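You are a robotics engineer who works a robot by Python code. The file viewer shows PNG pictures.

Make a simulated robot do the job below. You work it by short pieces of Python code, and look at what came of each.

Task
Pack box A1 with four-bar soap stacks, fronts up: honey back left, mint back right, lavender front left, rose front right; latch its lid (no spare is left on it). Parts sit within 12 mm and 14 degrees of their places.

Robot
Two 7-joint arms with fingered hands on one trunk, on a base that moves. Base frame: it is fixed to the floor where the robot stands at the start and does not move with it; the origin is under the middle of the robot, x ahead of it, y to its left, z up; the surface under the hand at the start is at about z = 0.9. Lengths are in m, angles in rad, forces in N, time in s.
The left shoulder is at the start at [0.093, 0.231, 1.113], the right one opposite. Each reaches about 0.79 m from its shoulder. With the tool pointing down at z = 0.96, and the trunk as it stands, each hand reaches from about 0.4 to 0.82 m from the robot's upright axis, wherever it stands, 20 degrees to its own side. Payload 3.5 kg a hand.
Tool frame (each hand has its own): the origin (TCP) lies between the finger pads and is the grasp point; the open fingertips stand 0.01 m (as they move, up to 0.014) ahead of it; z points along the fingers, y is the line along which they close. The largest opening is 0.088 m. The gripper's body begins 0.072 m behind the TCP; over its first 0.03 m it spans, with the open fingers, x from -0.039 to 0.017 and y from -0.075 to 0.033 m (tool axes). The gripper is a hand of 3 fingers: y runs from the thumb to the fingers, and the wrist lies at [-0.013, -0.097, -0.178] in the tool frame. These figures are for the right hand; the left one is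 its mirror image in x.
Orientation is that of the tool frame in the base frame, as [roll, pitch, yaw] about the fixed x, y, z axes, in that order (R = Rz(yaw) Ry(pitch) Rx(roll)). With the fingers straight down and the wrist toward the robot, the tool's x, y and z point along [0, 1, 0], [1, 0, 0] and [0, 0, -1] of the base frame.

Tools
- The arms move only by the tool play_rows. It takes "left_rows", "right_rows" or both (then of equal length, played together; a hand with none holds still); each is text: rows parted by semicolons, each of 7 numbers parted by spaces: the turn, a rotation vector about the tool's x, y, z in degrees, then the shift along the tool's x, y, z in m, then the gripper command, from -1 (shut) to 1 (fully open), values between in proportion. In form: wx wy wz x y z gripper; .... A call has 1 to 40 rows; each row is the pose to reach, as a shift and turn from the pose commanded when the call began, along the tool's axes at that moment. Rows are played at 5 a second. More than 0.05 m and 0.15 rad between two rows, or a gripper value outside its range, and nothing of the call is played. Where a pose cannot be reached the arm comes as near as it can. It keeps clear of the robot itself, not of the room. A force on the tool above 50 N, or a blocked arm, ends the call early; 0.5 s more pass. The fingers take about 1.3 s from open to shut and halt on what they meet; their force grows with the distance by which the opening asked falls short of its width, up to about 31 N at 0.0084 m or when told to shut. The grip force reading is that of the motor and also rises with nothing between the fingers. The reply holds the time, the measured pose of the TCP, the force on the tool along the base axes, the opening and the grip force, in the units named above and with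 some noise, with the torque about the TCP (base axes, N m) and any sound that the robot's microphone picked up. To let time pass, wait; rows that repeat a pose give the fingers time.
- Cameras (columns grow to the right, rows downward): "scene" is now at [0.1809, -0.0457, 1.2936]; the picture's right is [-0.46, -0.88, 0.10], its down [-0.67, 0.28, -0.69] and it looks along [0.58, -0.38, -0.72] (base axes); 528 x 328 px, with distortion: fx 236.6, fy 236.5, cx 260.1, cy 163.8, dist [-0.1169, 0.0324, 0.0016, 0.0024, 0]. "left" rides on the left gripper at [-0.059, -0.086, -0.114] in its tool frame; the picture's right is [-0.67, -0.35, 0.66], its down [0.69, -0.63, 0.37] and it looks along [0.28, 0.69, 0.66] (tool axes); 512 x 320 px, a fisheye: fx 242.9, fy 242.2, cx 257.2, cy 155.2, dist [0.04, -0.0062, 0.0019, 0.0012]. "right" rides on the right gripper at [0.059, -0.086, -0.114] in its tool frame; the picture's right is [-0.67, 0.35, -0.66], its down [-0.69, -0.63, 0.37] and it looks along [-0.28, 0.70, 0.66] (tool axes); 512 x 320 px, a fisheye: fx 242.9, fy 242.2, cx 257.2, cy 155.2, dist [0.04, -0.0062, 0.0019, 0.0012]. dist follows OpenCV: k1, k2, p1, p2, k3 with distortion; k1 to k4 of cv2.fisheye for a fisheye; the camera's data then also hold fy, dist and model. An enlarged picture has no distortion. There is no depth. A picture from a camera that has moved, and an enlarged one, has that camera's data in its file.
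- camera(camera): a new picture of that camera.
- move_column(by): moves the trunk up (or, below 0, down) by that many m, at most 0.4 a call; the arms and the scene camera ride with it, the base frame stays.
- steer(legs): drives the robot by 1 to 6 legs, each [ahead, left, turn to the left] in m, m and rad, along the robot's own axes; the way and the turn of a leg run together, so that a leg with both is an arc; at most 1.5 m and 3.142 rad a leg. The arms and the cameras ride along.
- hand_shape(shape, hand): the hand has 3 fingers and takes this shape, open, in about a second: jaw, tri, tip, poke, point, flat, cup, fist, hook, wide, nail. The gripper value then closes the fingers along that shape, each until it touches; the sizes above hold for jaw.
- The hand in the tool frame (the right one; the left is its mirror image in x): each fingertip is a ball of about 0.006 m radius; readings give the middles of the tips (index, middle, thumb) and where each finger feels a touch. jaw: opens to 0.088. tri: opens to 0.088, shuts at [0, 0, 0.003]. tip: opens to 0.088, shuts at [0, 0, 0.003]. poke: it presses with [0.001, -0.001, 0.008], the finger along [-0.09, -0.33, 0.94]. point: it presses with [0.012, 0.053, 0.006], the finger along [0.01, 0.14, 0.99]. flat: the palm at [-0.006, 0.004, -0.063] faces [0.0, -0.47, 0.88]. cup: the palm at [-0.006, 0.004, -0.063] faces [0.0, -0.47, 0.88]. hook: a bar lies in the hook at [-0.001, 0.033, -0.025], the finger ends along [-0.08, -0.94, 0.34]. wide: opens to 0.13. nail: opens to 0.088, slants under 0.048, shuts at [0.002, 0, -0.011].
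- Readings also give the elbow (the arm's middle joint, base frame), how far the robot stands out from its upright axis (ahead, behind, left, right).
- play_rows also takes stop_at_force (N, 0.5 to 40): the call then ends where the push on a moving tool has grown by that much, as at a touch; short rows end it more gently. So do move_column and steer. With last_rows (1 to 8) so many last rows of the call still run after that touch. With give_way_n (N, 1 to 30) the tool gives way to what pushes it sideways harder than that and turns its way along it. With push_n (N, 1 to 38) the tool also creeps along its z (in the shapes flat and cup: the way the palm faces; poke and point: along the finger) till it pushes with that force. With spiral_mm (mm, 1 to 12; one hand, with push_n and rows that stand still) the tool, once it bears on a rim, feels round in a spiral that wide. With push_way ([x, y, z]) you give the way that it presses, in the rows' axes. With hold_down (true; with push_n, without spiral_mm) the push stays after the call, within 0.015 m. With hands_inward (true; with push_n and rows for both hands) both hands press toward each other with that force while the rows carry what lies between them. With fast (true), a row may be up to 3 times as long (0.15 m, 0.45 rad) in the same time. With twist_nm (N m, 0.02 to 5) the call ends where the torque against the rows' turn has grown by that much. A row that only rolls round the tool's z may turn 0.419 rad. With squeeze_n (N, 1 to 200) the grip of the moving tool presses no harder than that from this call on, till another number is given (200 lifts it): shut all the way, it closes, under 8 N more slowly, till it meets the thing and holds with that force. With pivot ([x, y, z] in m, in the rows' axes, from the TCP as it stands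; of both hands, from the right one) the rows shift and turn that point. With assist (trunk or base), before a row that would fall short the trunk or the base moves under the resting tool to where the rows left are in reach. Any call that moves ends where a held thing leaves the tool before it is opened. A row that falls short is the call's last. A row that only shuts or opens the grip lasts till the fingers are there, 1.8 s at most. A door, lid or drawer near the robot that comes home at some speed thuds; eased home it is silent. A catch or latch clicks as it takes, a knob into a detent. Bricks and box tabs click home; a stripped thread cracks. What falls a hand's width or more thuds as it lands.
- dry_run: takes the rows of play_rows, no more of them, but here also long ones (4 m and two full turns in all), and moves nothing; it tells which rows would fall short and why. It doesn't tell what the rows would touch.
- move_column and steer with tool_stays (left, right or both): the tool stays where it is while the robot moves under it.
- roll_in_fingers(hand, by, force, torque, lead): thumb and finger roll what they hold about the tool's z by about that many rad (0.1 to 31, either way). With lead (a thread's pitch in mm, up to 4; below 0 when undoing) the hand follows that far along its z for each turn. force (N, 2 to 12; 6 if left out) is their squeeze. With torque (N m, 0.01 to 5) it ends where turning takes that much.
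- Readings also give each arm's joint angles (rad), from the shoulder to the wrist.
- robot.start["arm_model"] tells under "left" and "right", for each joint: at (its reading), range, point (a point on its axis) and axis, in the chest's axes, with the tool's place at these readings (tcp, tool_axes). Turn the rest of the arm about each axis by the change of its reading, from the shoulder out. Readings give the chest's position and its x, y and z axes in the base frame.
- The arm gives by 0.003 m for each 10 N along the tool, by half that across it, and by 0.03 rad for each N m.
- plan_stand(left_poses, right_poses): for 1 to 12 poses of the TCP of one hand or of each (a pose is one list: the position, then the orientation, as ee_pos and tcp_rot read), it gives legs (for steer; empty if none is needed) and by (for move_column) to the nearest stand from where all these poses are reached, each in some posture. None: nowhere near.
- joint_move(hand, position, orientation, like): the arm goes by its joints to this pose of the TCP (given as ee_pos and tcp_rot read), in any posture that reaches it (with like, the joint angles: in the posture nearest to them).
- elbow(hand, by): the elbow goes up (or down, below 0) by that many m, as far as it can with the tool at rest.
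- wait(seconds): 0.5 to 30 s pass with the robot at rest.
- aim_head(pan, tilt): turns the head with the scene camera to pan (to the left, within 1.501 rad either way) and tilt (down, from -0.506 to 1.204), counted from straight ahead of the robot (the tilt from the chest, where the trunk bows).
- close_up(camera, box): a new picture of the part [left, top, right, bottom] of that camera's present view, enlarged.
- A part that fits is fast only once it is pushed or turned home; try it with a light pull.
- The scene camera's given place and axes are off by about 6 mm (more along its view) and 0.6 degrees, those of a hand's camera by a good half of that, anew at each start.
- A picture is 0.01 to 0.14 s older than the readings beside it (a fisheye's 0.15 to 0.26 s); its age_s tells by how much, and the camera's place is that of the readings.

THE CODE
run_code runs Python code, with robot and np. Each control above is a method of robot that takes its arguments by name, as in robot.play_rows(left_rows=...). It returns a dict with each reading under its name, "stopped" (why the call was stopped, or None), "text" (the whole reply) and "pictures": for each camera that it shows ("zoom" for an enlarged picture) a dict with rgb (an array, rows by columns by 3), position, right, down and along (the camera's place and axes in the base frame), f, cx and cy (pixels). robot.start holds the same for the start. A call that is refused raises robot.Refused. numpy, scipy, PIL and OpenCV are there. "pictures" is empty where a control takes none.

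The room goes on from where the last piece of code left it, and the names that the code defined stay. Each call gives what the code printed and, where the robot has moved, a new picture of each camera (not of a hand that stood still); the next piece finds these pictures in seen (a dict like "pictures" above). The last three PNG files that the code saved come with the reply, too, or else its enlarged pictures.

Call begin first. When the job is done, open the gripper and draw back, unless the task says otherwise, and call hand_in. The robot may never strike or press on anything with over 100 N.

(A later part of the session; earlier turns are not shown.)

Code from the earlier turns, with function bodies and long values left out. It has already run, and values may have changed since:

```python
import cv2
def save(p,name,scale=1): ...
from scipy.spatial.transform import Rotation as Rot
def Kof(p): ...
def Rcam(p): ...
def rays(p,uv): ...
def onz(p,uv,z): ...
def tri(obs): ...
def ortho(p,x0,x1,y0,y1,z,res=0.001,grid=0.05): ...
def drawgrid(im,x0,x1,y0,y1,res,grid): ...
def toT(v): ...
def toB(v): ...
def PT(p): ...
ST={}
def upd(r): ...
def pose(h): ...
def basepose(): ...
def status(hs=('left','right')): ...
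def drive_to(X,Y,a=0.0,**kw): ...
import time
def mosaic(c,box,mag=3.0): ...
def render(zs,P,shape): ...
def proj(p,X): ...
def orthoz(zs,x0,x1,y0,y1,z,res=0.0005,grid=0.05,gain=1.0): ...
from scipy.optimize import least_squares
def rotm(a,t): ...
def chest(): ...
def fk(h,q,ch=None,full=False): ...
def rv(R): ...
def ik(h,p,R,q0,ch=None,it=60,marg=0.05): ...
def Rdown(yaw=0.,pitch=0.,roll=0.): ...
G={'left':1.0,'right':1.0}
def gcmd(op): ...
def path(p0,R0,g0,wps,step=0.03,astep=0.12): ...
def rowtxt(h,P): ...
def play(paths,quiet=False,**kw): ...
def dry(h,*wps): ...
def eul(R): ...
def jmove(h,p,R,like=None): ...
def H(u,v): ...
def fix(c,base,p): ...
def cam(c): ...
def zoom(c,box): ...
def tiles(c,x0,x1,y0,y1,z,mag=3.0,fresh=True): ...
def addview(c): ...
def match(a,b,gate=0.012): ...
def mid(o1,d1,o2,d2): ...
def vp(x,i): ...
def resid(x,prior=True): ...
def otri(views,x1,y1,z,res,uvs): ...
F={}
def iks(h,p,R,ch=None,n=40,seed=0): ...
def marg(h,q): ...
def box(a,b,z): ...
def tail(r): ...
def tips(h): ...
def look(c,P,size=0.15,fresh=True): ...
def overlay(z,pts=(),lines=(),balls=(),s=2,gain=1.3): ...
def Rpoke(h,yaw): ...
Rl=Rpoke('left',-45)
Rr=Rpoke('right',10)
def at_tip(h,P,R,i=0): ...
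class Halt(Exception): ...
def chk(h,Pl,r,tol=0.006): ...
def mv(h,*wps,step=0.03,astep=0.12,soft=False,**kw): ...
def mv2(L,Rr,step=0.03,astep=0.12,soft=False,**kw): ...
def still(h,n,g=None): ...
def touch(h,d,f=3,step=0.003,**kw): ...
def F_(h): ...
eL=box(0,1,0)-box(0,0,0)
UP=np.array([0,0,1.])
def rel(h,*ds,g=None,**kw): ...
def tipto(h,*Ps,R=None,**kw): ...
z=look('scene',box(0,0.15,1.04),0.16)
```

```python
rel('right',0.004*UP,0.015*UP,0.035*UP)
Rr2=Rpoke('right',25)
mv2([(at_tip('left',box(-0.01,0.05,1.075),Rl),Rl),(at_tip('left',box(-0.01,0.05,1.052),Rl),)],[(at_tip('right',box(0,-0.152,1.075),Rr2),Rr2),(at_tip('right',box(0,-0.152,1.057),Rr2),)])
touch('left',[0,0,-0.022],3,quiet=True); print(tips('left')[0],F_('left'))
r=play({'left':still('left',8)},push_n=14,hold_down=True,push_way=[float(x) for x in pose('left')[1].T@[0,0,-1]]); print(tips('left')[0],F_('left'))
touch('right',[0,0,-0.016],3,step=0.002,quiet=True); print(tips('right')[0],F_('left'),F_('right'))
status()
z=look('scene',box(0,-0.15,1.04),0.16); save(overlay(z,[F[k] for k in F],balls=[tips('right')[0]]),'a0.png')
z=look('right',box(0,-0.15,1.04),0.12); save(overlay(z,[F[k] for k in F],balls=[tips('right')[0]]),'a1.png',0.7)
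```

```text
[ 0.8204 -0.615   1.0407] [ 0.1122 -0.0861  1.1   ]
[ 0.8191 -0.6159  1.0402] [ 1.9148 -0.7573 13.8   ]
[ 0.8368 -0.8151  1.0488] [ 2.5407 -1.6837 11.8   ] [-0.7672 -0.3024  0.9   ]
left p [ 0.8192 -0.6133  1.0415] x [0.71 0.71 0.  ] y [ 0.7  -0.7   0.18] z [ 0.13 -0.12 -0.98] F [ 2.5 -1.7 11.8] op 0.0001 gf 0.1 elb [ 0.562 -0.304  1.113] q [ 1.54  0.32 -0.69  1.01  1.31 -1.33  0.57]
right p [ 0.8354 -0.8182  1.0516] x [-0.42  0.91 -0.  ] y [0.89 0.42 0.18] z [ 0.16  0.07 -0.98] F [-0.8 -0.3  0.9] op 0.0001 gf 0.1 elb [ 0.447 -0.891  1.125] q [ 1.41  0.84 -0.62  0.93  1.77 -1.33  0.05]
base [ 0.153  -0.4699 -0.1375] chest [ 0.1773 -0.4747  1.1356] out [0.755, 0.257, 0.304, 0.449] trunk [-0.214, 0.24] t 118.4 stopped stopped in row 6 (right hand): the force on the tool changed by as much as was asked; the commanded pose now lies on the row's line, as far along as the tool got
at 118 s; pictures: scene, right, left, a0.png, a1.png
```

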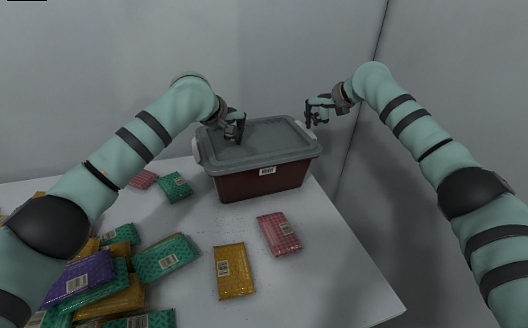

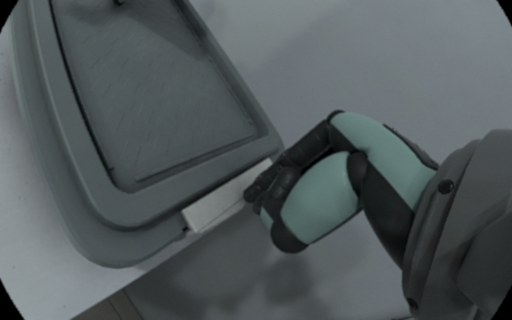

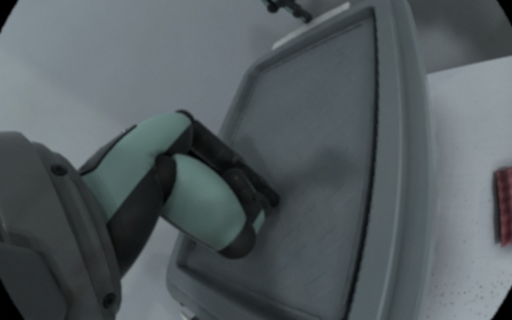

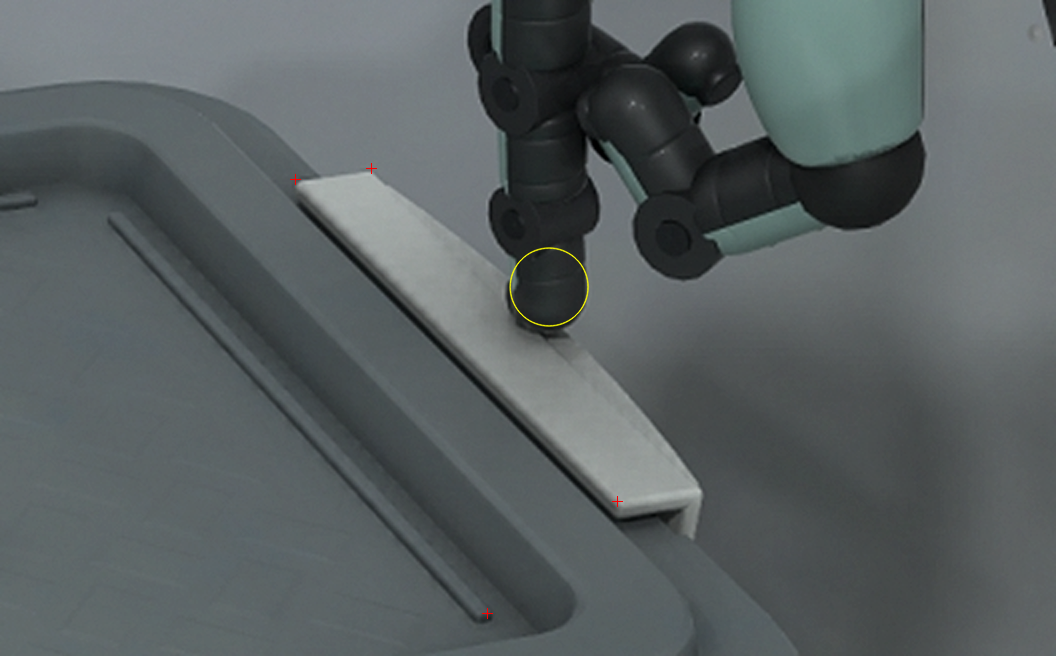

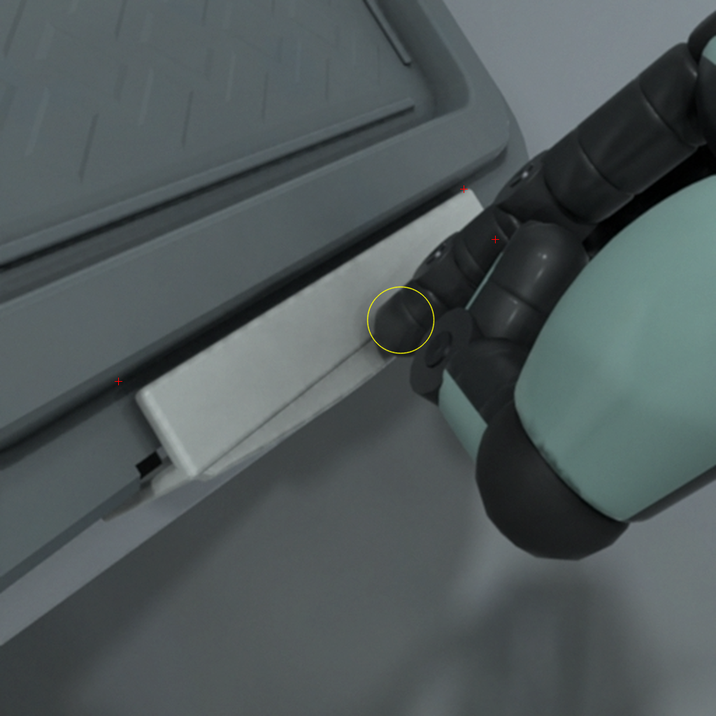

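```python
for i,d in enumerate([-0.002*UP,-0.001*UP-0.001*eL]+[-0.001*UP-0.002*eL]*6):
    r=rel('right',d,d); print(i,tips('right')[0],F_('right').round(1),F_('left').round(1))
    if r['stopped']: break
tipto('right',box(0,-0.167,1.064),step=0.01,soft=True)
z=look('scene',box(0,-0.15,1.04),0.16); save(overlay(z,[F[k] for k in F],balls=[tips('right')[0]]),'a0.png',0.7)
tipto('right',box(0,-0.141,1.064),step=0.01)
tipto('right',box(0,-0.141,1.050),box(0,-0.150,1.047),box(0,-0.163,1.043),step=0.002,soft=True,stop_at_force=5)
print(tips('right')[0],F_('right'))
tipto('right',box(0,-0.158,1.08),step=0.01,soft=True)
z=look('scene',box(0,-0.15,1.04),0.16); save(overlay(z,[F[k] for k in F],balls=[tips('right')[0]]),'a1.png',0.7)
z=look('right',box(0,-0.15,1.04),0.14); save(overlay(z,[F[k] for k in F],balls=[tips('right')[0]]),'a2.png',0.7)
```

```text
0 [ 0.8347 -0.8154  1.0491] [1.4 0.3 3.4] [-0.3  0.3 14.5]
1 [ 0.8343 -0.8146  1.049 ] [0.3 0.3 4.2] [-3.3  2.3 14.5]
2 [ 0.8336 -0.8191  1.0483] [-0.5  0.1  3.3] [-3.   2.7 16.8]
3 [ 0.8329 -0.8201  1.0476] [-1.2  0.8  4. ] [-3.1  2.8 14. ]
4 [ 0.8356 -0.8207  1.0473] [-1.   0.4  5.9] [-2.5  3.5 13. ]
5 [ 0.8364 -0.8244  1.0453] [ 0.2 -2.5  2. ] [-2.8  1.5 14.2]
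6 [ 0.8357 -0.8296  1.042 ] [-0.5  0.5  0. ] [-0.3  0.4 13. ]
7 [ 0.8331 -0.8313  1.0422] [-0.1 -0.6  0.3] [ 4.  -1.2 13.3]
[ 0.8432 -0.8245  1.042 ] [0.4827 0.1642 0.    ]
at 136 s; pictures: scene, right, a0.png, a1.png, a2.png
```

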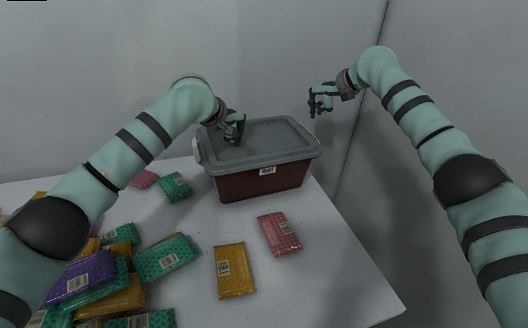

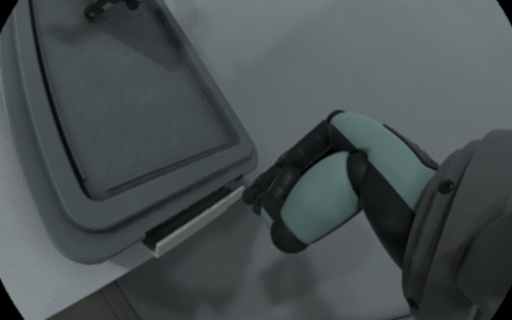

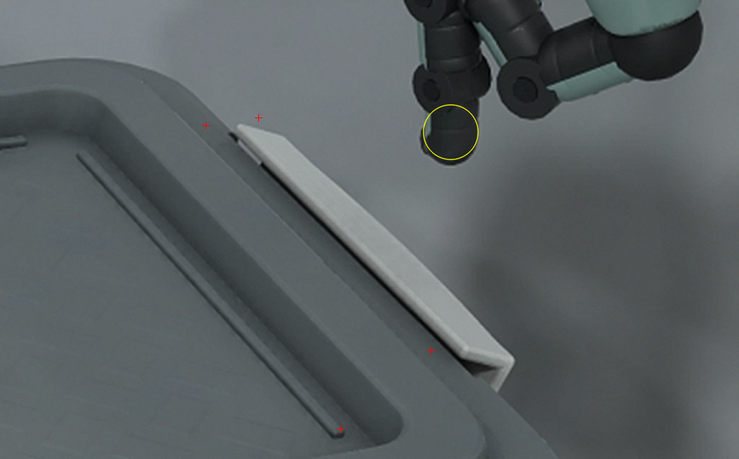

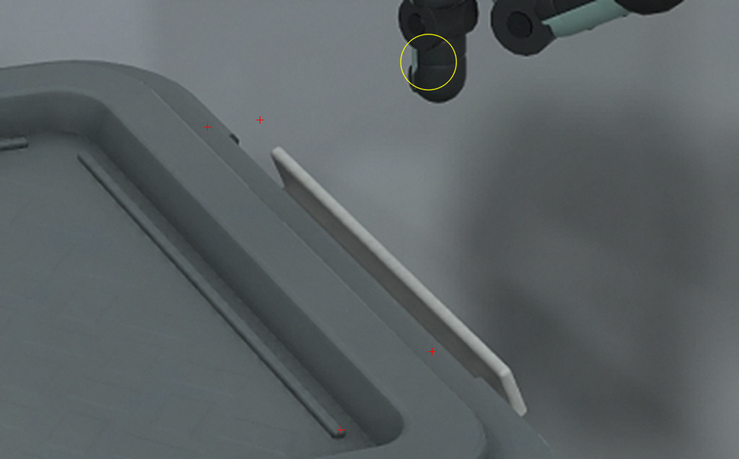

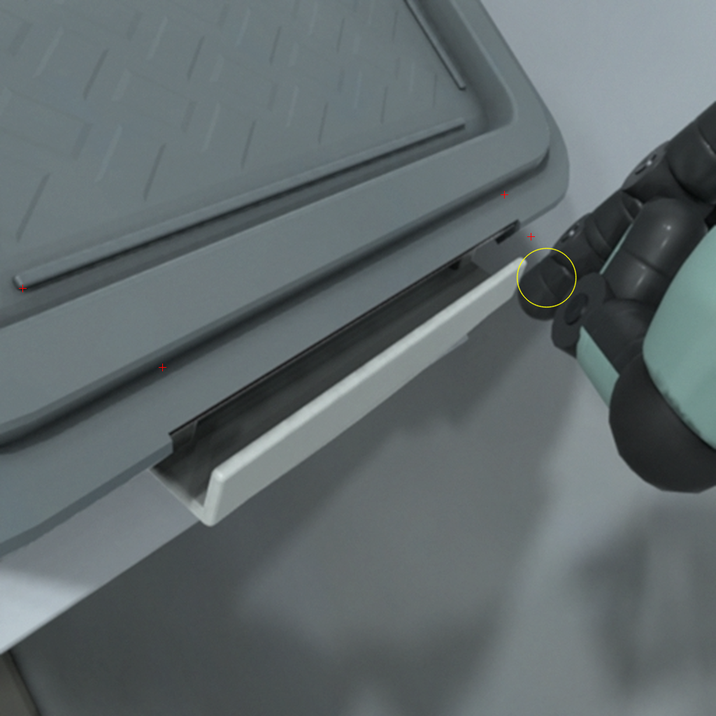

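```python
rel('left',0.004*UP,0.02*UP,0.05*UP,0.08*UP)
mv2([([0.70,-0.30,1.15],Rdown(-45))],[([0.75,-0.72,1.13],Rdown(15)),([0.66,-0.62,1.10],Rdown(10))])
upd(robot.hand_shape(shape='jaw',hand='left'));upd(robot.hand_shape(shape='jaw',hand='right'))
status()
def rect(zs,t,R,hw=0.07,hh=0.045,res=0.00025,off=0.0):
    """rectified picture of the plane through t with axes R[:,0] (right), R[:,1] (up), lifted by off along R[:,2]"""
    us=np.arange(-hw,hw+1e-9,res); vs=np.arange(hh,-hh-1e-9,-res); U,V=np.meshgrid(us,vs)
    P=np.array(t)+U.reshape(-1,1)*R[:,0]+V.reshape(-1,1)*R[:,1]+off*R[:,2]
    return render(zs,P,U.shape)
def Rz(d): return Rot.from_euler('z',d,degrees=True).as_matrix()
upd(robot.aim_head(pan=0.1,tilt=0.8))
INIT={'honey':([0.565,-0.535],178),'rose':([0.615,-0.655],3),'mint':([0.835,-0.425],20),'rosef':([0.905,-0.32],45)}
VZ={}; rows=[]
for k,(xy,a) in INIT.items():
    P=np.r_[xy,0.9065]; hc='right' if k in('honey','rose') else 'left'
    VZ[k]=[look('scene',P,0.24),look(hc,P,0.16)]
    rows.append(np.hstack([rect([z],P,Rz(a),0.075,0.05) for z in VZ[k]]))
save((np.vstack(rows)*1.3).clip(0,255).astype(np.uint8),'a0.png')
```

```text
left p [ 0.7023 -0.2959  1.1485] x [ 0.71  0.71 -0.  ] y [ 0.71 -0.71  0.  ] z [ 0. -0. -1.] F [ 0.9  0.1 -0.9] op 0.0824 gf 0.1 elb [ 0.488 -0.043  1.152] q [ 1.28  1.22 -0.38  1.77  2.2  -1.93  0.79]
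right p [ 0.6585 -0.6194  1.1009] x [-0.18  0.98 -0.01] y [0.98 0.18 0.  ] z [ 0.   -0.01 -1.  ] F [ 0.1  0.2 -0.2] op 0.08 gf 0.1 elb [ 0.437 -0.897  1.202] q [ 1.68  0.98 -0.98  1.91  1.83 -1.79  1.55]
base [ 0.153  -0.4699 -0.1375] chest [ 0.1777 -0.4724  1.1357] out [0.581, 0.257, 0.544, 0.448] trunk [-0.214, 0.24] t 142.5 stopped None
at 144 s; pictures: scene, right, left, a0.png
```

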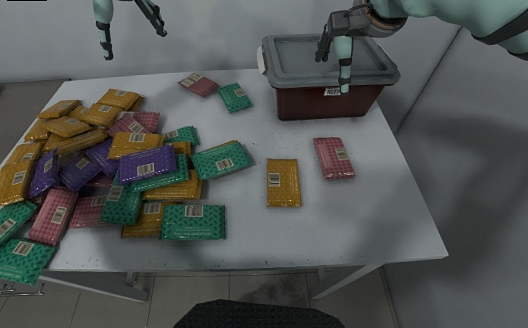

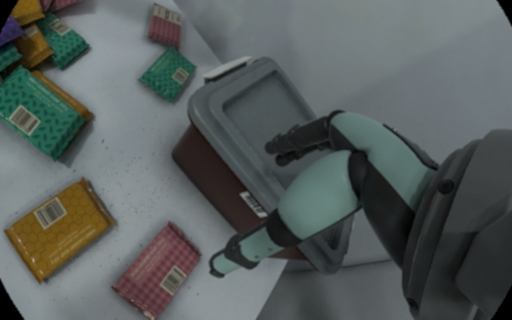

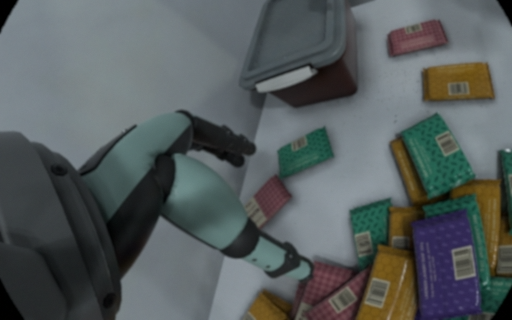

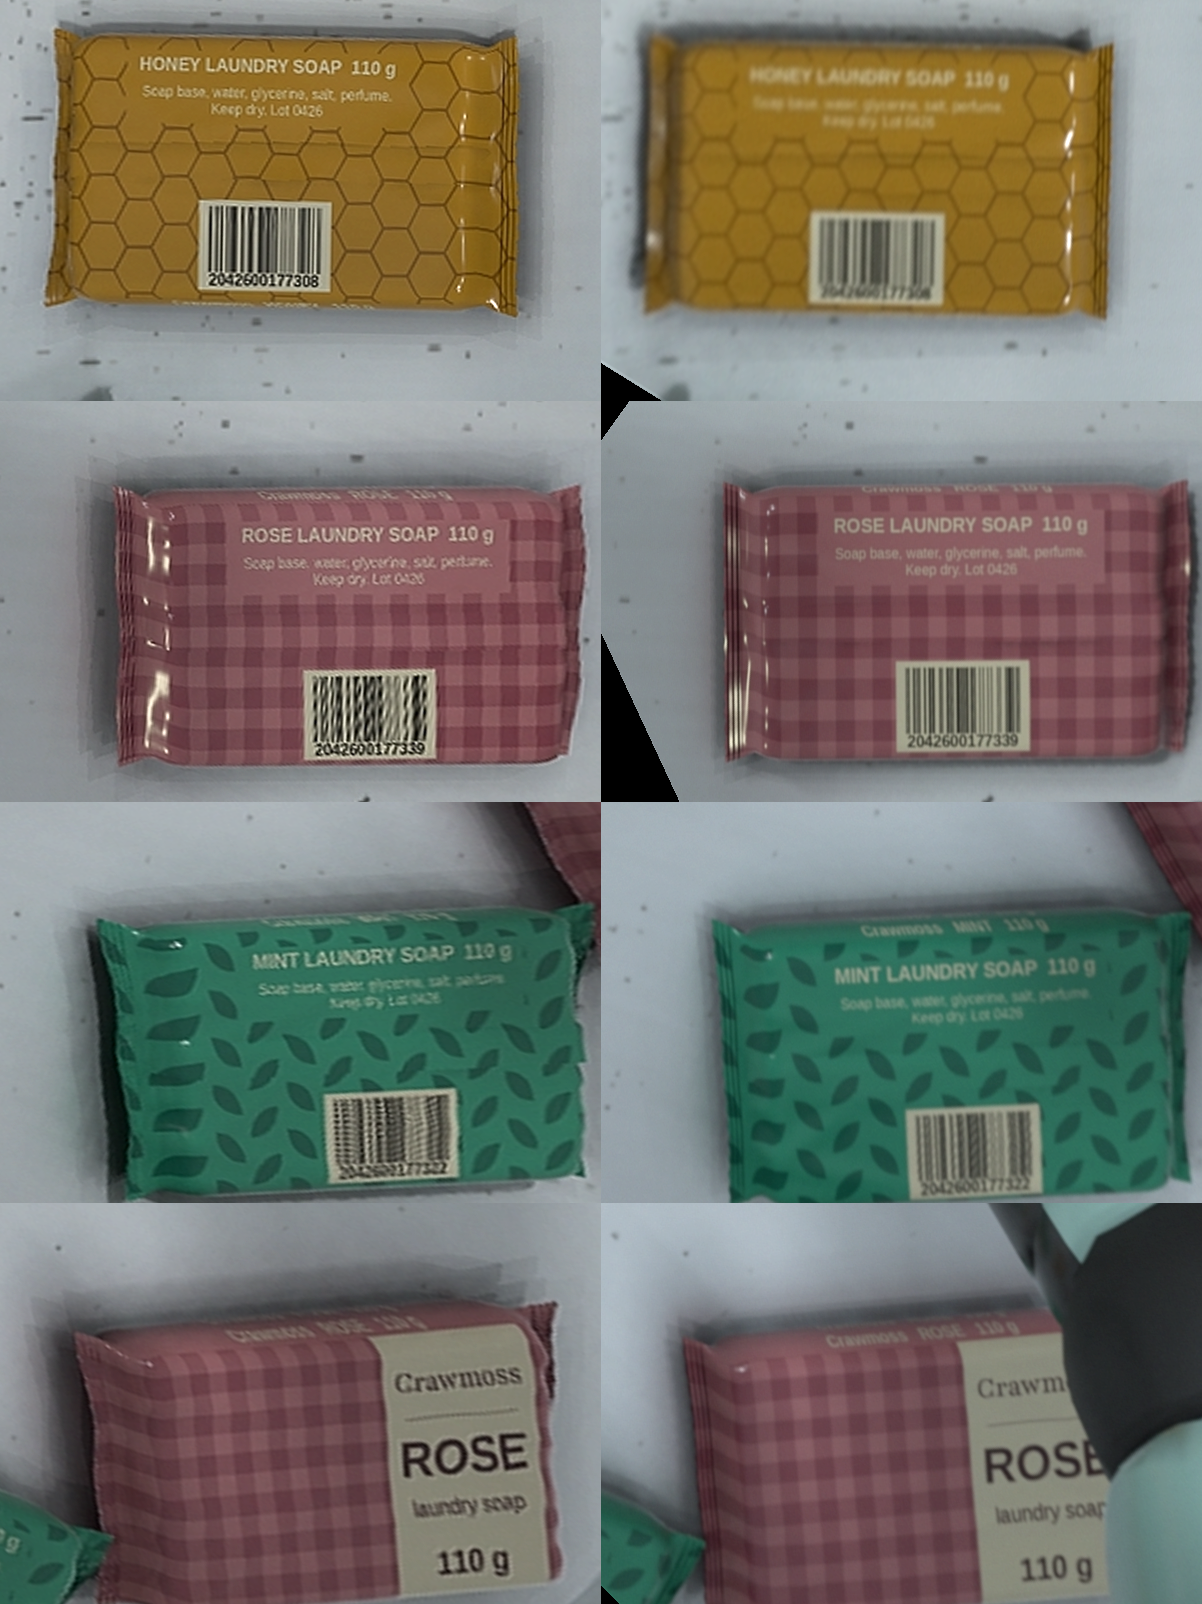

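```python
HT=0.0078
def from_corners(k,cs_):
    xy,a=INIT[k]; R=Rz(a); t=np.r_[xy,0.9065]; c=np.array(cs_,float); uv=np.c_[(c[:,0]-300)*0.00025,(200-c[:,1])*0.00025]
    d=(uv[1]-uv[0]+uv[3]-uv[2]); return t+R[:,:2]@uv.mean(0),Rz(a+np.degrees(np.arctan2(d[1],d[0])))
PB={'honey':from_corners('honey',[(50,35),(512,43),(43,313),(505,319)]),
    'rose':from_corners('rose',[(122,80),(587,79),(124,358),(584,354)]),
    'mint':from_corners('mint',[(110,115),(582,108),(130,398),(590,378)])}
rows=[]
for k in PB:
    t,R=PB[k]; ims=[]
    for z in VZ[k]:
        im=(rect([z],t,R,0.065,0.04,off=HT)*1.3).clip(0,255).astype(np.uint8); im=np.ascontiguousarray(im)
        cv2.line(im,(260,0),(260,320),(255,0,0),1); cv2.line(im,(0,160),(520,160),(255,0,0),1); ims.append(im)
    rows.append(np.hstack(ims)); print(k,t,np.degrees(np.arctan2(R[1,0],R[0,0])))
save(np.vstack(rows),'a0.png')
```

```text
honey [ 0.5704 -0.5408  0.9065] 177.13194855025446
rose [ 0.6288 -0.6587  0.9065] 3.309703899958839
mint [ 0.8517 -0.4322  0.9065] 21.659392157685634
at 144 s; pictures: a0.png
```

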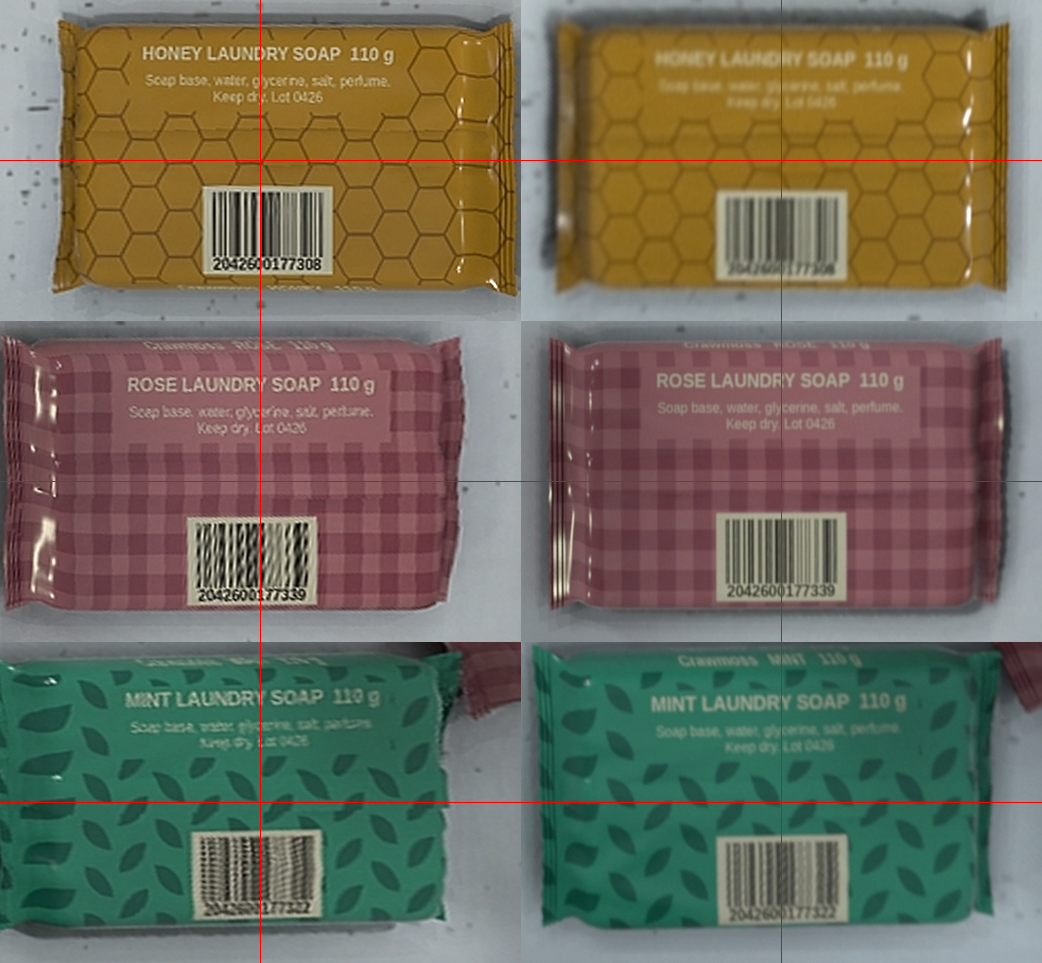

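```python
TR=0.0004; THW,THH=0.046,0.030
def prep(im):
    g=np.log(cv2.cvtColor(im,cv2.COLOR_RGB2GRAY).astype(np.float32)+12)
    return cv2.GaussianBlur(g,(0,0),1.3)-cv2.GaussianBlur(g,(0,0),14)
TPL={}
def mktpl(k,z,t,R): TPL[k]=rect([z],t,R,THW,THH,TR,off=HT)
mktpl('rose',VZ['rose'][1],*PB['rose']); mktpl('mint',VZ['mint'][1],*PB['mint'])
t,R=PB['honey']; mktpl('honey',VZ['honey'][0],t+R@[0.0018,0.0013,0],R)
def coarse(k,z,t,R,rng=0.03,angs=range(-30,31,4)):
    T=cv2.resize(prep(TPL[k]),None,fx=0.4,fy=0.4,interpolation=cv2.INTER_AREA); best=(-2,)
    for a in angs:
        Ra=R@Rz(a); im=rect([z],t,Ra,THW+rng,THH+rng,TR,off=HT)
        g=cv2.resize(prep(im),None,fx=0.4,fy=0.4,interpolation=cv2.INTER_AREA)
        s=cv2.matchTemplate(cv2.GaussianBlur(g,(0,0),1.2),cv2.GaussianBlur(T,(0,0),1.2),cv2.TM_CCOEFF_NORMED); _,mx,_,loc=cv2.minMaxLoc(s)
        if mx>best[0]: best=(mx,t+Ra@[loc[0]*0.001-rng,rng-loc[1]*0.001,0],Ra)
    return best
def corr(k,z,t,R,rad,ph,minc=0.55):
    T=prep(TPL[k]); m=int(round(rad/TR)); raw=rect([z],t,R,THW+m*TR,THH+m*TR,TR,off=HT); g=prep(raw); out=[]
    for y in np.linspace(ph,T.shape[0]-ph-1,6).astype(int):
        for x in np.linspace(ph,T.shape[1]-ph-1,9).astype(int):
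            pt=T[y-ph:y+ph+1,x-ph:x+ph+1]
            if pt.std()<0.012 or (raw[y+m-ph:y+m+ph+1,x+m-ph:x+m+ph+1].sum(2)==0).any(): continue
            s=cv2.matchTemplate(g[y-ph:y+ph+1+2*m,x-ph:x+ph+1+2*m],pt,cv2.TM_CCOEFF_NORMED); _,mx,_,(a,b)=cv2.minMaxLoc(s)
            if mx<minc or a in(0,s.shape[1]-1) or b in(0,s.shape[0]-1): continue
            da=0.5*(s[b,a-1]-s[b,a+1])/(s[b,a-1]-2*mx+s[b,a+1]-1e-9); db=0.5*(s[b-1,a]-s[b+1,a])/(s[b-1,a]-2*mx+s[b+1,a]-1e-9)
            u,v=x*TR-THW,THH-y*TR; P=t+R@[u+(a+da-m)*TR,v-(b+db-m)*TR,HT]; d=P-z['position']
            out.append(np.r_[u,v,HT,z['position'],d/np.linalg.norm(d),mx])
    return np.array(out).reshape(-1,10)
def solvepose(Cs,t,R,sc,wrot=1.0):
    def f(x):
        Rr=R@Rot.from_rotvec(x[3:6]).as_matrix(); o=[]
        for i,C in enumerate(Cs):
            P=t+x[:3]+C[:,:3]@Rr.T-C[:,3:6]-x[6+3*i:9+3*i]; e=np.cross(P,C[:,6:9]); n=np.linalg.norm(e,axis=1,keepdims=True)/sc
            o.append((e/sc*np.sqrt(np.log1p(n**2)/(n**2+1e-12))).ravel())
        return np.r_[np.concatenate(o),x[:3]/0.03,x[3:6]/0.4*wrot,x[6:]/0.0006]
    x=least_squares(f,np.zeros(6+3*len(Cs)),x_scale=0.001,max_nfev=40).x
    t2,R2=t+x[:3],R@Rot.from_rotvec(x[3:6]).as_matrix()
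    inl=[int((np.linalg.norm(np.cross(t2+C[:,:3]@R2.T-C[:,3:6]-x[6+3*i:9+3*i],C[:,6:9]),axis=1)<0.0006).sum()) for i,C in enumerate(Cs)]
    return t2,R2,inl
def fitbar(k,zs,t,R,rng=0.03,angs=range(-30,31,4),docoarse=True,show=True):
    t=np.array(t,float)
    if docoarse:
        bs_=[coarse(k,z,t,R,rng,angs) for z in zs]; b=max(bs_,key=lambda b:b[0]); R=b[2]; t=b[1]
        if len(zs)>1 and min(x[0] for x in bs_)>0.4:
            A=np.zeros((3,3));bb=np.zeros(3)
            for z,x in zip(zs,bs_):
                d=x[1]+HT*R[:,2]-z['position']; d/=np.linalg.norm(d); M=np.eye(3)-np.outer(d,d); A+=M; bb+=M@z['position']
            X=np.linalg.solve(A+1e-3*np.eye(3),bb+1e-3*t)-HT*R[:,2]
            if np.linalg.norm(X-t)<0.07: t=X
    for rad,ph,sc in[(0.006,34,0.0015),(0.004,28,0.0008),(0.003,22,0.0005),(0.002,20,0.0003),(0.002,20,0.0003)]:
        Cs=[corr(k,z,t,R,rad,ph) for z in zs]
        t,R,inl=solvepose(Cs,t,R,sc)
    if show: print(f'{k}: t {t} yaw {np.degrees(np.arctan2(R[1,0],R[0,0])):.1f} n {R[:,2].round(2)} inl {inl}',[round(x[0],2) for x in bs_] if docoarse else '')
    return t,R,inl
def outline(t,R,hw=0.0575,hh=0.0335,z=0): return t+np.array([[-hw,-hh,z],[hw,-hh,z],[hw,hh,z],[-hw,hh,z],[-hw,-hh,z]])@R.T
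t0=time.time()
for k in PB:
    xy,a=INIT[k]; PB[k]=fitbar(k,VZ[k],np.r_[xy,0.9065],Rz(a))[:2]
print(time.time()-t0)
P=np.array([0.585,-0.255,0.957]); zl_=[look('scene',P,0.24),look('left',P,0.16)]
TPL['lav']=TPL['mint']
t,R,_=fitbar('lav',zl_,P,Rz(-75))
save(np.hstack([rect([z],t,R,0.065,0.04,off=HT) for z in zl_]),'a0.png')
```

```text
honey: t [ 0.5697 -0.5415  0.9059] yaw 177.2 n [-0. -0.  1.] inl [52, 54] [0.94, 0.75]
rose: t [ 0.6281 -0.6595  0.9061] yaw 3.3 n [0. 0. 1.] inl [42, 54] [0.84, 0.89]
mint: t [ 0.8516 -0.4317  0.906 ] yaw 21.7 n [0. 0. 1.] inl [54, 54] [0.88, 0.9]
6.190510511398315
lav: t [ 0.5918 -0.2689  0.9561] yaw -74.7 n [ 0.01 -0.04  1.  ] inl [16, 19] [0.52, 0.46]
at 144 s; pictures: a0.png
```

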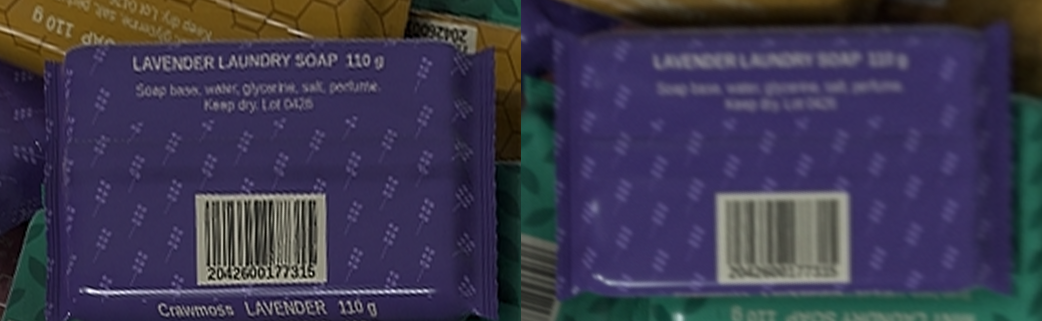

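```python
mktpl('lav',zl_[0],t,R); PB['lav1']=(t,R)
def track(h,q,wps,p0=None,R0=None,ch=None):
    if p0 is None: p0,R0=fk(h,q,ch)
    P=path(p0,R0,1,wps,0.04,0.15); mm=9; els=[]
    for p,R,_ in P:
        q,e=ik(h,p,R,q,ch,it=15,marg=0.02)
        if e>0.004: return q,-e,np.array(els)
        mm=min(mm,marg(h,q)); els.append(fk(h,q,ch,True)[2][3])
    return q,mm,np.array(els)
def Rzy(z,y):
    z=np.array(z,float); z/=np.linalg.norm(z); y=np.array(y,float); y-=z*(y@z); y/=np.linalg.norm(y); return np.stack([np.cross(y,z),y,z],1)
qL=np.array(ST['left_joint angles']); qR=np.array(ST['right_joint angles'])
Hp=np.array([0.64,-0.48,1.16])
for el in (0,30,60):
    a=np.array([0,-np.cos(np.radians(el)),np.sin(np.radians(el))])
    for h,q,z in(('left',qL,a),('right',qR,-a)):
        out=[]
        for roll in range(-120,121,30):
            y=Rot.from_rotvec(a*np.radians(roll)).apply([1,0,0])
            qq,m,els=track(h,q,[(Hp-0.05*z,Rzy(z,y)),(Hp,)])
            out.append(f'{roll}:{m:.2f}'+(f'(ez{els[:,2].min():.2f})' if m>0 else ''))
        print(el,h,' '.join(out))
```

```text
0 left -120:-0.01 -90:0.04(ez1.16) -60:0.06(ez1.15) -30:0.19(ez1.07) 0:0.19(ez0.94) 30:0.27(ez0.88) 60:0.43(ez0.87) 90:0.40(ez0.88) 120:0.14(ez0.91)
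0 right -120:-0.01 -90:0.17(ez1.20) -60:0.31(ez1.15) -30:0.44(ez1.08) 0:0.42(ez0.98) 30:0.46(ez0.94) 60:0.44(ez0.91) 90:0.16(ez0.92) 120:0.02(ez0.94)
30 left -120:-0.01 -90:0.02(ez1.09) -60:0.31(ez1.06) -30:0.24(ez0.92) 0:0.28(ez0.85) 30:0.25(ez0.84) 60:0.02(ez0.85) 90:0.06(ez0.86) 120:-0.01
30 right -120:-0.01 -90:0.02(ez1.21) -60:0.14(ez1.21) -30:0.44(ez1.19) 0:0.49(ez1.11) 30:0.53(ez1.04) 60:0.53(ez1.00) 90:0.39(ez0.99) 120:0.05(ez1.03)
60 left -120:-0.03 -90:0.02(ez0.88) -60:0.12(ez0.91) -30:0.38(ez0.85) 0:0.10(ez0.84) 30:0.02(ez0.84) 60:-0.02 90:-0.01 120:-0.03
60 right -120:-0.02 -90:-0.02 -60:0.07(ez1.22) -30:0.44(ez1.22) 0:0.63(ez1.21) 30:0.61(ez1.15) 60:0.60(ez1.10) 90:0.44(ez1.09) 120:0.07(ez1.12)
at 144 s; pictures: none, as the robot has not moved
```

```python
def grasp_pose(h,t,R,yawpref,s=0.0,dz=0.0045,roll=0.0):
    """tool pose for a bar at t,R (R[:,2] = upper face); s: TCP shift along tool x from the bar's middle"""
    n=R[:,2]*np.sign(R[2,2]); yp=np.array([np.cos(np.radians(yawpref)),np.sin(np.radians(yawpref)),0])
    y=R[:,1]*np.sign(R[:,1]@yp); Rt=Rzy(-n,y); c=t+s*Rt[:,0]+(dz-0.003)*n
    Rt=Rt@Rot.from_euler('y',roll,degrees=True).as_matrix()
    return c-0.003*Rt[:,2],Rt
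def inhand(h,t,R):
    p,Rt=pose(h); return Rt.T@(t-p),Rt.T@R
def world(h,ih):
    p,Rt=pose(h); return p+Rt@ih[0],Rt@ih[1]
def showih(ih): 
    t,R=ih; print('   in hand: t(mm)',(t*1000).round(1),'u',R[:,0].round(3),'v',R[:,1].round(3),'n',R[:,2].round(3))
mv('right',([0.64,-0.72,1.15],Rdown(10)))
pg,Rg=grasp_pose('left',*PB['honey'],-90,s=-0.02); print(pg)
print(dry('left',([0.60,-0.45,1.08],Rg),(pg+0.06*UP,),(pg,)))
mv('left',([0.60,-0.45,1.08],Rg),(pg+0.05*UP,)); status()
t,R=PB['honey']; zs=[look('scene',t,0.24),look('left',t,0.16)]
t,R,_=fitbar('honey',zs,t,R,docoarse=False)
```

```text
[ 0.5498 -0.5405  0.9104]
every row is in reach
left fingertips at the last pose, as now bent (base frame): [[0.46, -0.656, 0.908], [0.474, -0.659, 0.907], [0.483, -0.559, 0.909]]
  > the left forearm leant on something, up to 6 N
left p [ 0.547  -0.5442  0.959 ] x [ 1.   -0.05  0.  ] y [-0.05 -1.   -0.  ] z [ 0.01  0.   -1.  ] F [ 0.9 -0.2  0.5] op 0.0824 gf 0.0 elb [ 0.527 -0.201  0.996] q [ 1.08  0.52 -0.67  2.03  1.81 -1.79  0.49]
right p [ 0.638  -0.72    1.1485] x [-0.18  0.98  0.  ] y [0.98 0.18 0.  ] z [ 0.  0. -1.] F [ 0.9  0.5 -0.8] op 0.0876 gf 0.1 elb [ 0.375 -0.952  1.217] q [ 1.63  1.26 -0.83  1.92  2.02 -1.78  1.3 ]
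base [ 0.153  -0.4699 -0.1375] chest [ 0.1768 -0.4751  1.1357] out [0.576, 0.257, 0.387, 0.52] trunk [-0.214, 0.24] t 148.0 stopped None
honey: t [ 0.569  -0.5418  0.9065] yaw 177.1 n [-0.  0.  1.] inl [38, 27]
at 148 s; pictures: scene, right, left, 322_zoom.png, 324_zoom.png
```

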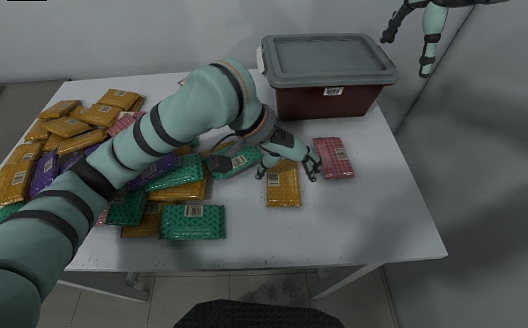

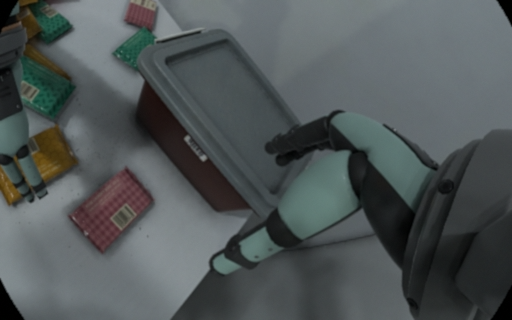

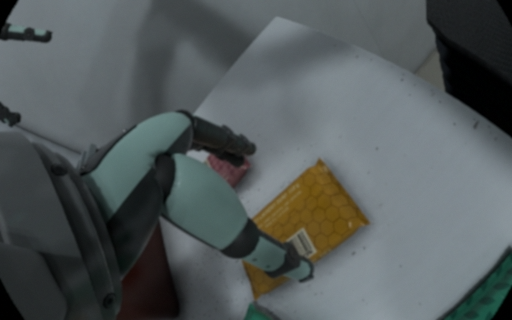

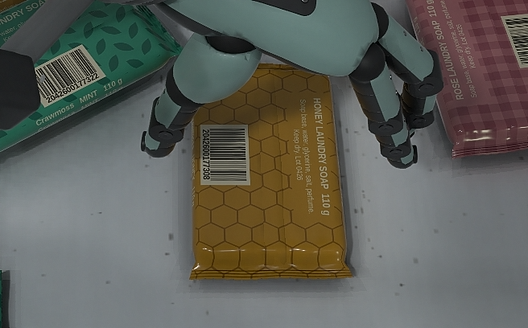

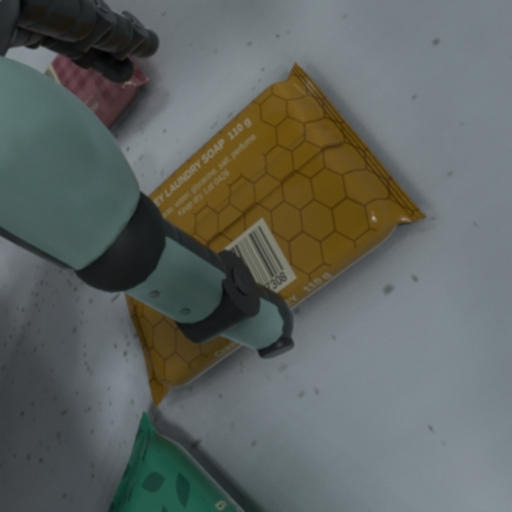

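```python
def elbow_to(h,z,tol=0.015):
    dz=z-ST[h+'_elbow'][2]
    if abs(dz)>tol:
        r=upd(robot.elbow(hand=h,by=float(dz))); t=tail(r)
        if t: print('  >',t)
elbow_to('left',1.16); status(['left'])
t,R=PB['lav1']; zs=[look('scene',t,0.24)]
PB['lav1']=fitbar('lav',zs,t,R)[:2]
save(zs[0],'a0.png')
```

```text
left p [ 0.549  -0.5421  0.9605] x [ 1.   -0.06  0.  ] y [-0.06 -1.   -0.  ] z [ 0.  0. -1.] F [0.3 0.2 0. ] op 0.0824 gf 0.1 elb [ 0.553 -0.16   1.16 ] q [ 1.6   0.87 -1.31  2.05  1.83 -0.99  0.29]
base [ 0.153  -0.4699 -0.1375] chest [ 0.1764 -0.4738  1.1371] out [0.576, 0.257, 0.422, 0.52] trunk [-0.214, 0.24] t 149.5 stopped None
lav: t [ 0.5869 -0.277   0.9541] yaw -69.1 n [ 0.01 -0.    1.  ] inl [47] [0.82]
at 150 s; pictures: scene, a0.png
```

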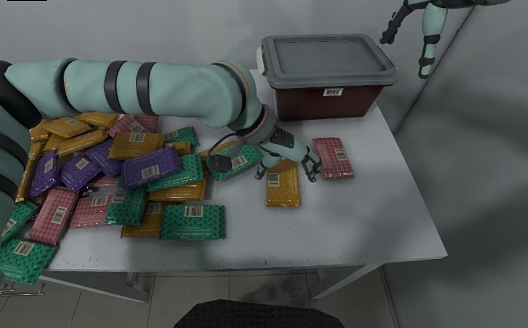

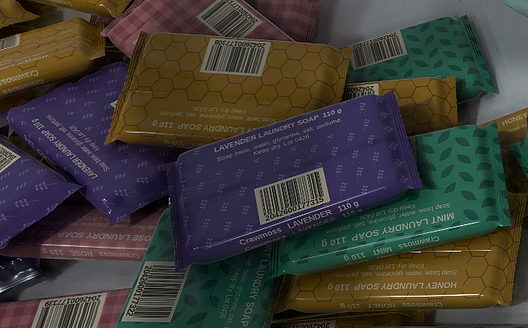

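```python
EMIN=1.07
def safe(h,*wps,emin=None,**kw):
    """move in pieces; keep the elbow above the heap by lifting it between pieces"""
    emin=emin or EMIN
    P=path(*pose(h),G[h],wps,kw.pop('step',0.03),0.12); i=0; lifted=False; r=None
    while i<len(P):
        q=np.array(ST[h+'_joint angles']); n=0
        for p,R,_ in P[i:i+12]:
            q,e=ik(h,p,R,q,it=15,marg=0.0); el=fk(h,q,None,True)[2][3]
            if el[2]<emin+0.02: break
            n+=1
        if n<min(2,len(P)-i):
            if not lifted:
                elbow_to(h,max(ST[h+'_elbow'][2]+0.06,emin+0.09)); lifted=True; continue
            if n==0: status([h]); raise Halt('elbow too low')
        r=play({h:P[i:i+n]},**kw); lifted=False
        if 'leant' in r['text'] or not chk(h,P[i+n-1],r,0.008): status([h]); raise Halt('short')
        i+=n
    return r
def grip(h,f=15):
    r=play({h:still(h,1,-1.0)*3},squeeze_n=f); print('  grip',ST[h+'_opening'],ST[h+'_grasp_force'],np.array(ST[h+'_fingertips']).round(4).tolist(),F_(h).round(1)); return r
def release(h,op=0.080):
    return play({h:still(h,1,gcmd(op))*2})
t,R=PB['honey']; pg,Rg=grasp_pose('left',t,R,-90,s=-0.02)
mv('left',(pg+0.02*UP,Rg,1.0)); mv('left',(pg,Rg),step=0.004,stop_at_force=4); status(['left'])
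r=grip('left'); print([l for l in r['text'].split('\n') if 'touch' in l])
rel('left',0.004*UP,0.01*UP,0.02*UP,0.04*UP,0.06*UP,0.08*UP); status(['left'])
ih=(Rg.T@(t-pg),Rg.T@R); showih(ih)
t2,R2=world('left',ih); zs=[look('scene',t2,0.22),look('left',t2,0.15)]
t2,R2,_=fitbar('honey',zs,t2,R2,rng=0.015,angs=range(-12,13,4)); IH={'left':inhand('left',t2,R2)}; showih(IH['left'])
```

```text
left p [ 0.5492 -0.5401  0.91  ] x [ 1.   -0.05  0.  ] y [-0.05 -1.    0.  ] z [ 0. -0. -1.] F [ 0.2 -0.4  1.4] op 0.0824 gf 0.0 elb [ 0.557 -0.155  1.131] q [ 1.49  0.84 -1.36  2.03  1.68 -0.93  0.28]
base [ 0.153  -0.4699 -0.1375] chest [ 0.1763 -0.4737  1.1371] out [0.576, 0.257, 0.424, 0.52] trunk [-0.214, 0.24] t 152.6 stopped None
  grip 0.0612 15.0 [[-0.005, 0.0406, 0.0033], [0.0092, 0.041, 0.0028], [0.0009, -0.036, 0.0031]] [ 0.3 -0.4  2. ]
['left_touch: [[-0.005, 0.0368, 0.0021], [0.0086, 0.0385, 0.0048], [0.0001, -0.0315, 0.0019]]']
left p [ 0.5516 -0.539   0.9889] x [ 1.   -0.05  0.  ] y [-0.05 -1.   -0.  ] z [ 0.  0. -1.] F [-0.1 -0.4 -0.5] op 0.0618 gf 15.1 elb [ 0.553 -0.153  1.178] q [ 1.65  0.9  -1.28  2.05  1.92 -1.03  0.3 ]
base [ 0.153  -0.4699 -0.1375] chest [ 0.1765 -0.4738  1.1371] out [0.576, 0.257, 0.425, 0.52] trunk [-0.214, 0.24] t 155.7 stopped None
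   in hand: t(mm) [20.  -0.   4.5] u [-1.  0. -0.] v [-0.  1.  0.] n [-0. -0. -1.]
honey: t [ 0.5682 -0.5429  0.985 ] yaw 177.0 n [ 0.07 -0.    1.  ] inl [36, 21] [0.3, 0.34]
   in hand: t(mm) [16.7  3.1  4. ] u [-0.997 -0.005 -0.072] v [-0.005  1.     0.   ] n [ 0.072  0.001 -0.997]
at 156 s; pictures: scene, left, 335_zoom.png, 337_zoom.png
```

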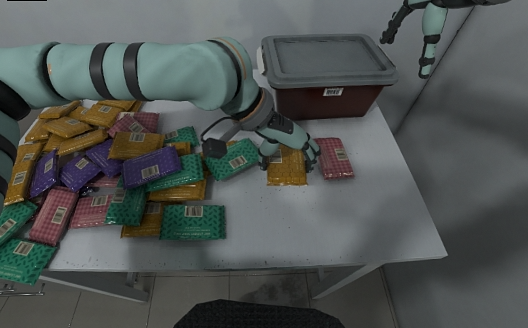

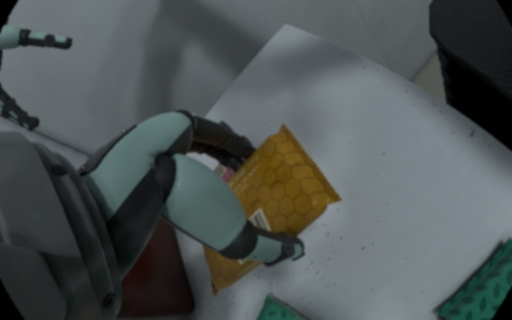

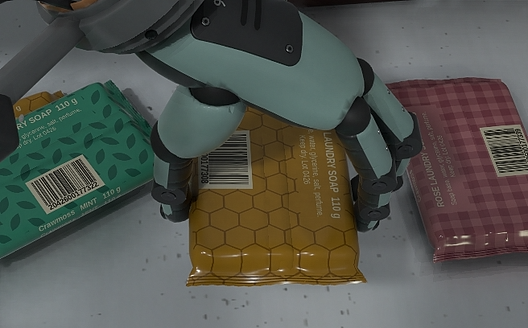

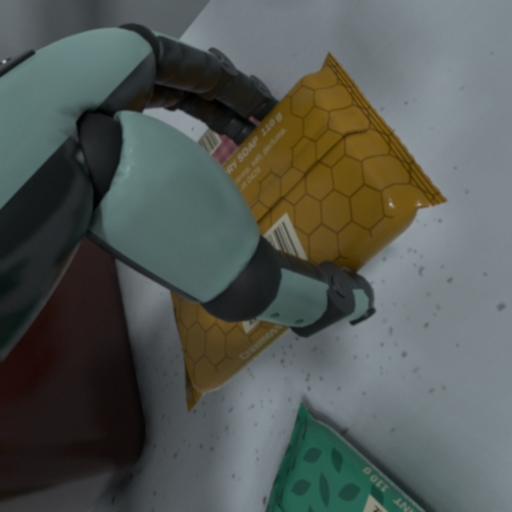

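```python
HP=np.array([0.61,-0.49,1.12]); HROLL=40
def hand_frames():
    y=[np.cos(np.radians(HROLL)),0,-np.sin(np.radians(HROLL))]; return Rzy([0,-1,0],y),Rzy([0,1,0],y)
RHL,RHR=hand_frames()
print(dry('left',(HP+[0,0.05,0],RHL),(HP,)))
print(dry('right',(HP+[0,-0.10,0],RHR),(HP,)))
safe('left',(HP+[0,0.03,-0.02],RHL),(HP,)); 
safe('right',(HP+[0,-0.10,0],RHR,1.0)); status()
t2,R2=world('left',IH['left']); zs=[look('left',t2,0.15)]
t2,R2,_=fitbar('honey',zs,t2,R2,docoarse=False); IH['left']=inhand('left',t2,R2); showih(IH['left'])
save(overlay(look('right',t2,0.2),lines=[outline(t2,R2)]),'a0.png',0.7)
```

```text
every row is in reach
left fingertips at the last pose, as now bent (base frame): [[0.572, -0.572, 1.099], [0.564, -0.571, 1.088], [0.512, -0.564, 1.143]]
right hand would fall short: row 3 (row 3: the arm would meet the other arm; short by 0.011 m and 0.0 rad; the last pose is in reach with the trunk moved by -0.05 m; with assist the robot looks for a place from which the rows are in reach)
right fingertips at the last pose, as now bent (base frame): [[0.583, -0.569, 1.093], [0.574, -0.567, 1.082], [0.504, -0.56, 1.153]]
  > left hand out of reach, approached as far as the arm can: row 1
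left p [ 0.6108 -0.4752  1.1088] x [-0.64  0.   -0.77] y [ 0.77  0.   -0.64] z [ 0. -1. -0.] F [-1.1  0.6 -1.8] op 0.06 gf 15.2 elb [ 0.464 -0.02   1.106] q [ 1.02  1.26 -0.65  2.4   1.24 -0.84  3.02]
base [ 0.153  -0.4699 -0.1375] chest [ 0.1775 -0.4729  1.137 ] out [0.577, 0.257, 0.554, 0.519] trunk [-0.214, 0.24] t 162.5 stopped None
Traceback (most recent call last):
  File "code38", line 8, in <module>
    safe('left',(HP+[0,0.03,-0.02],RHL),(HP,));
    ~~~~^^^^^^^^^^^^^^^^^^^^^^^^^^^^^^^^^^^^^^
  File "code37", line 16, in safe
    if n==0: status([h]); raise Halt('elbow too low')
                          ^^^^^^^^^^^^^^^^^^^^^^^^^^^
Halt: elbow too low
at 162 s; pictures: scene, left
```

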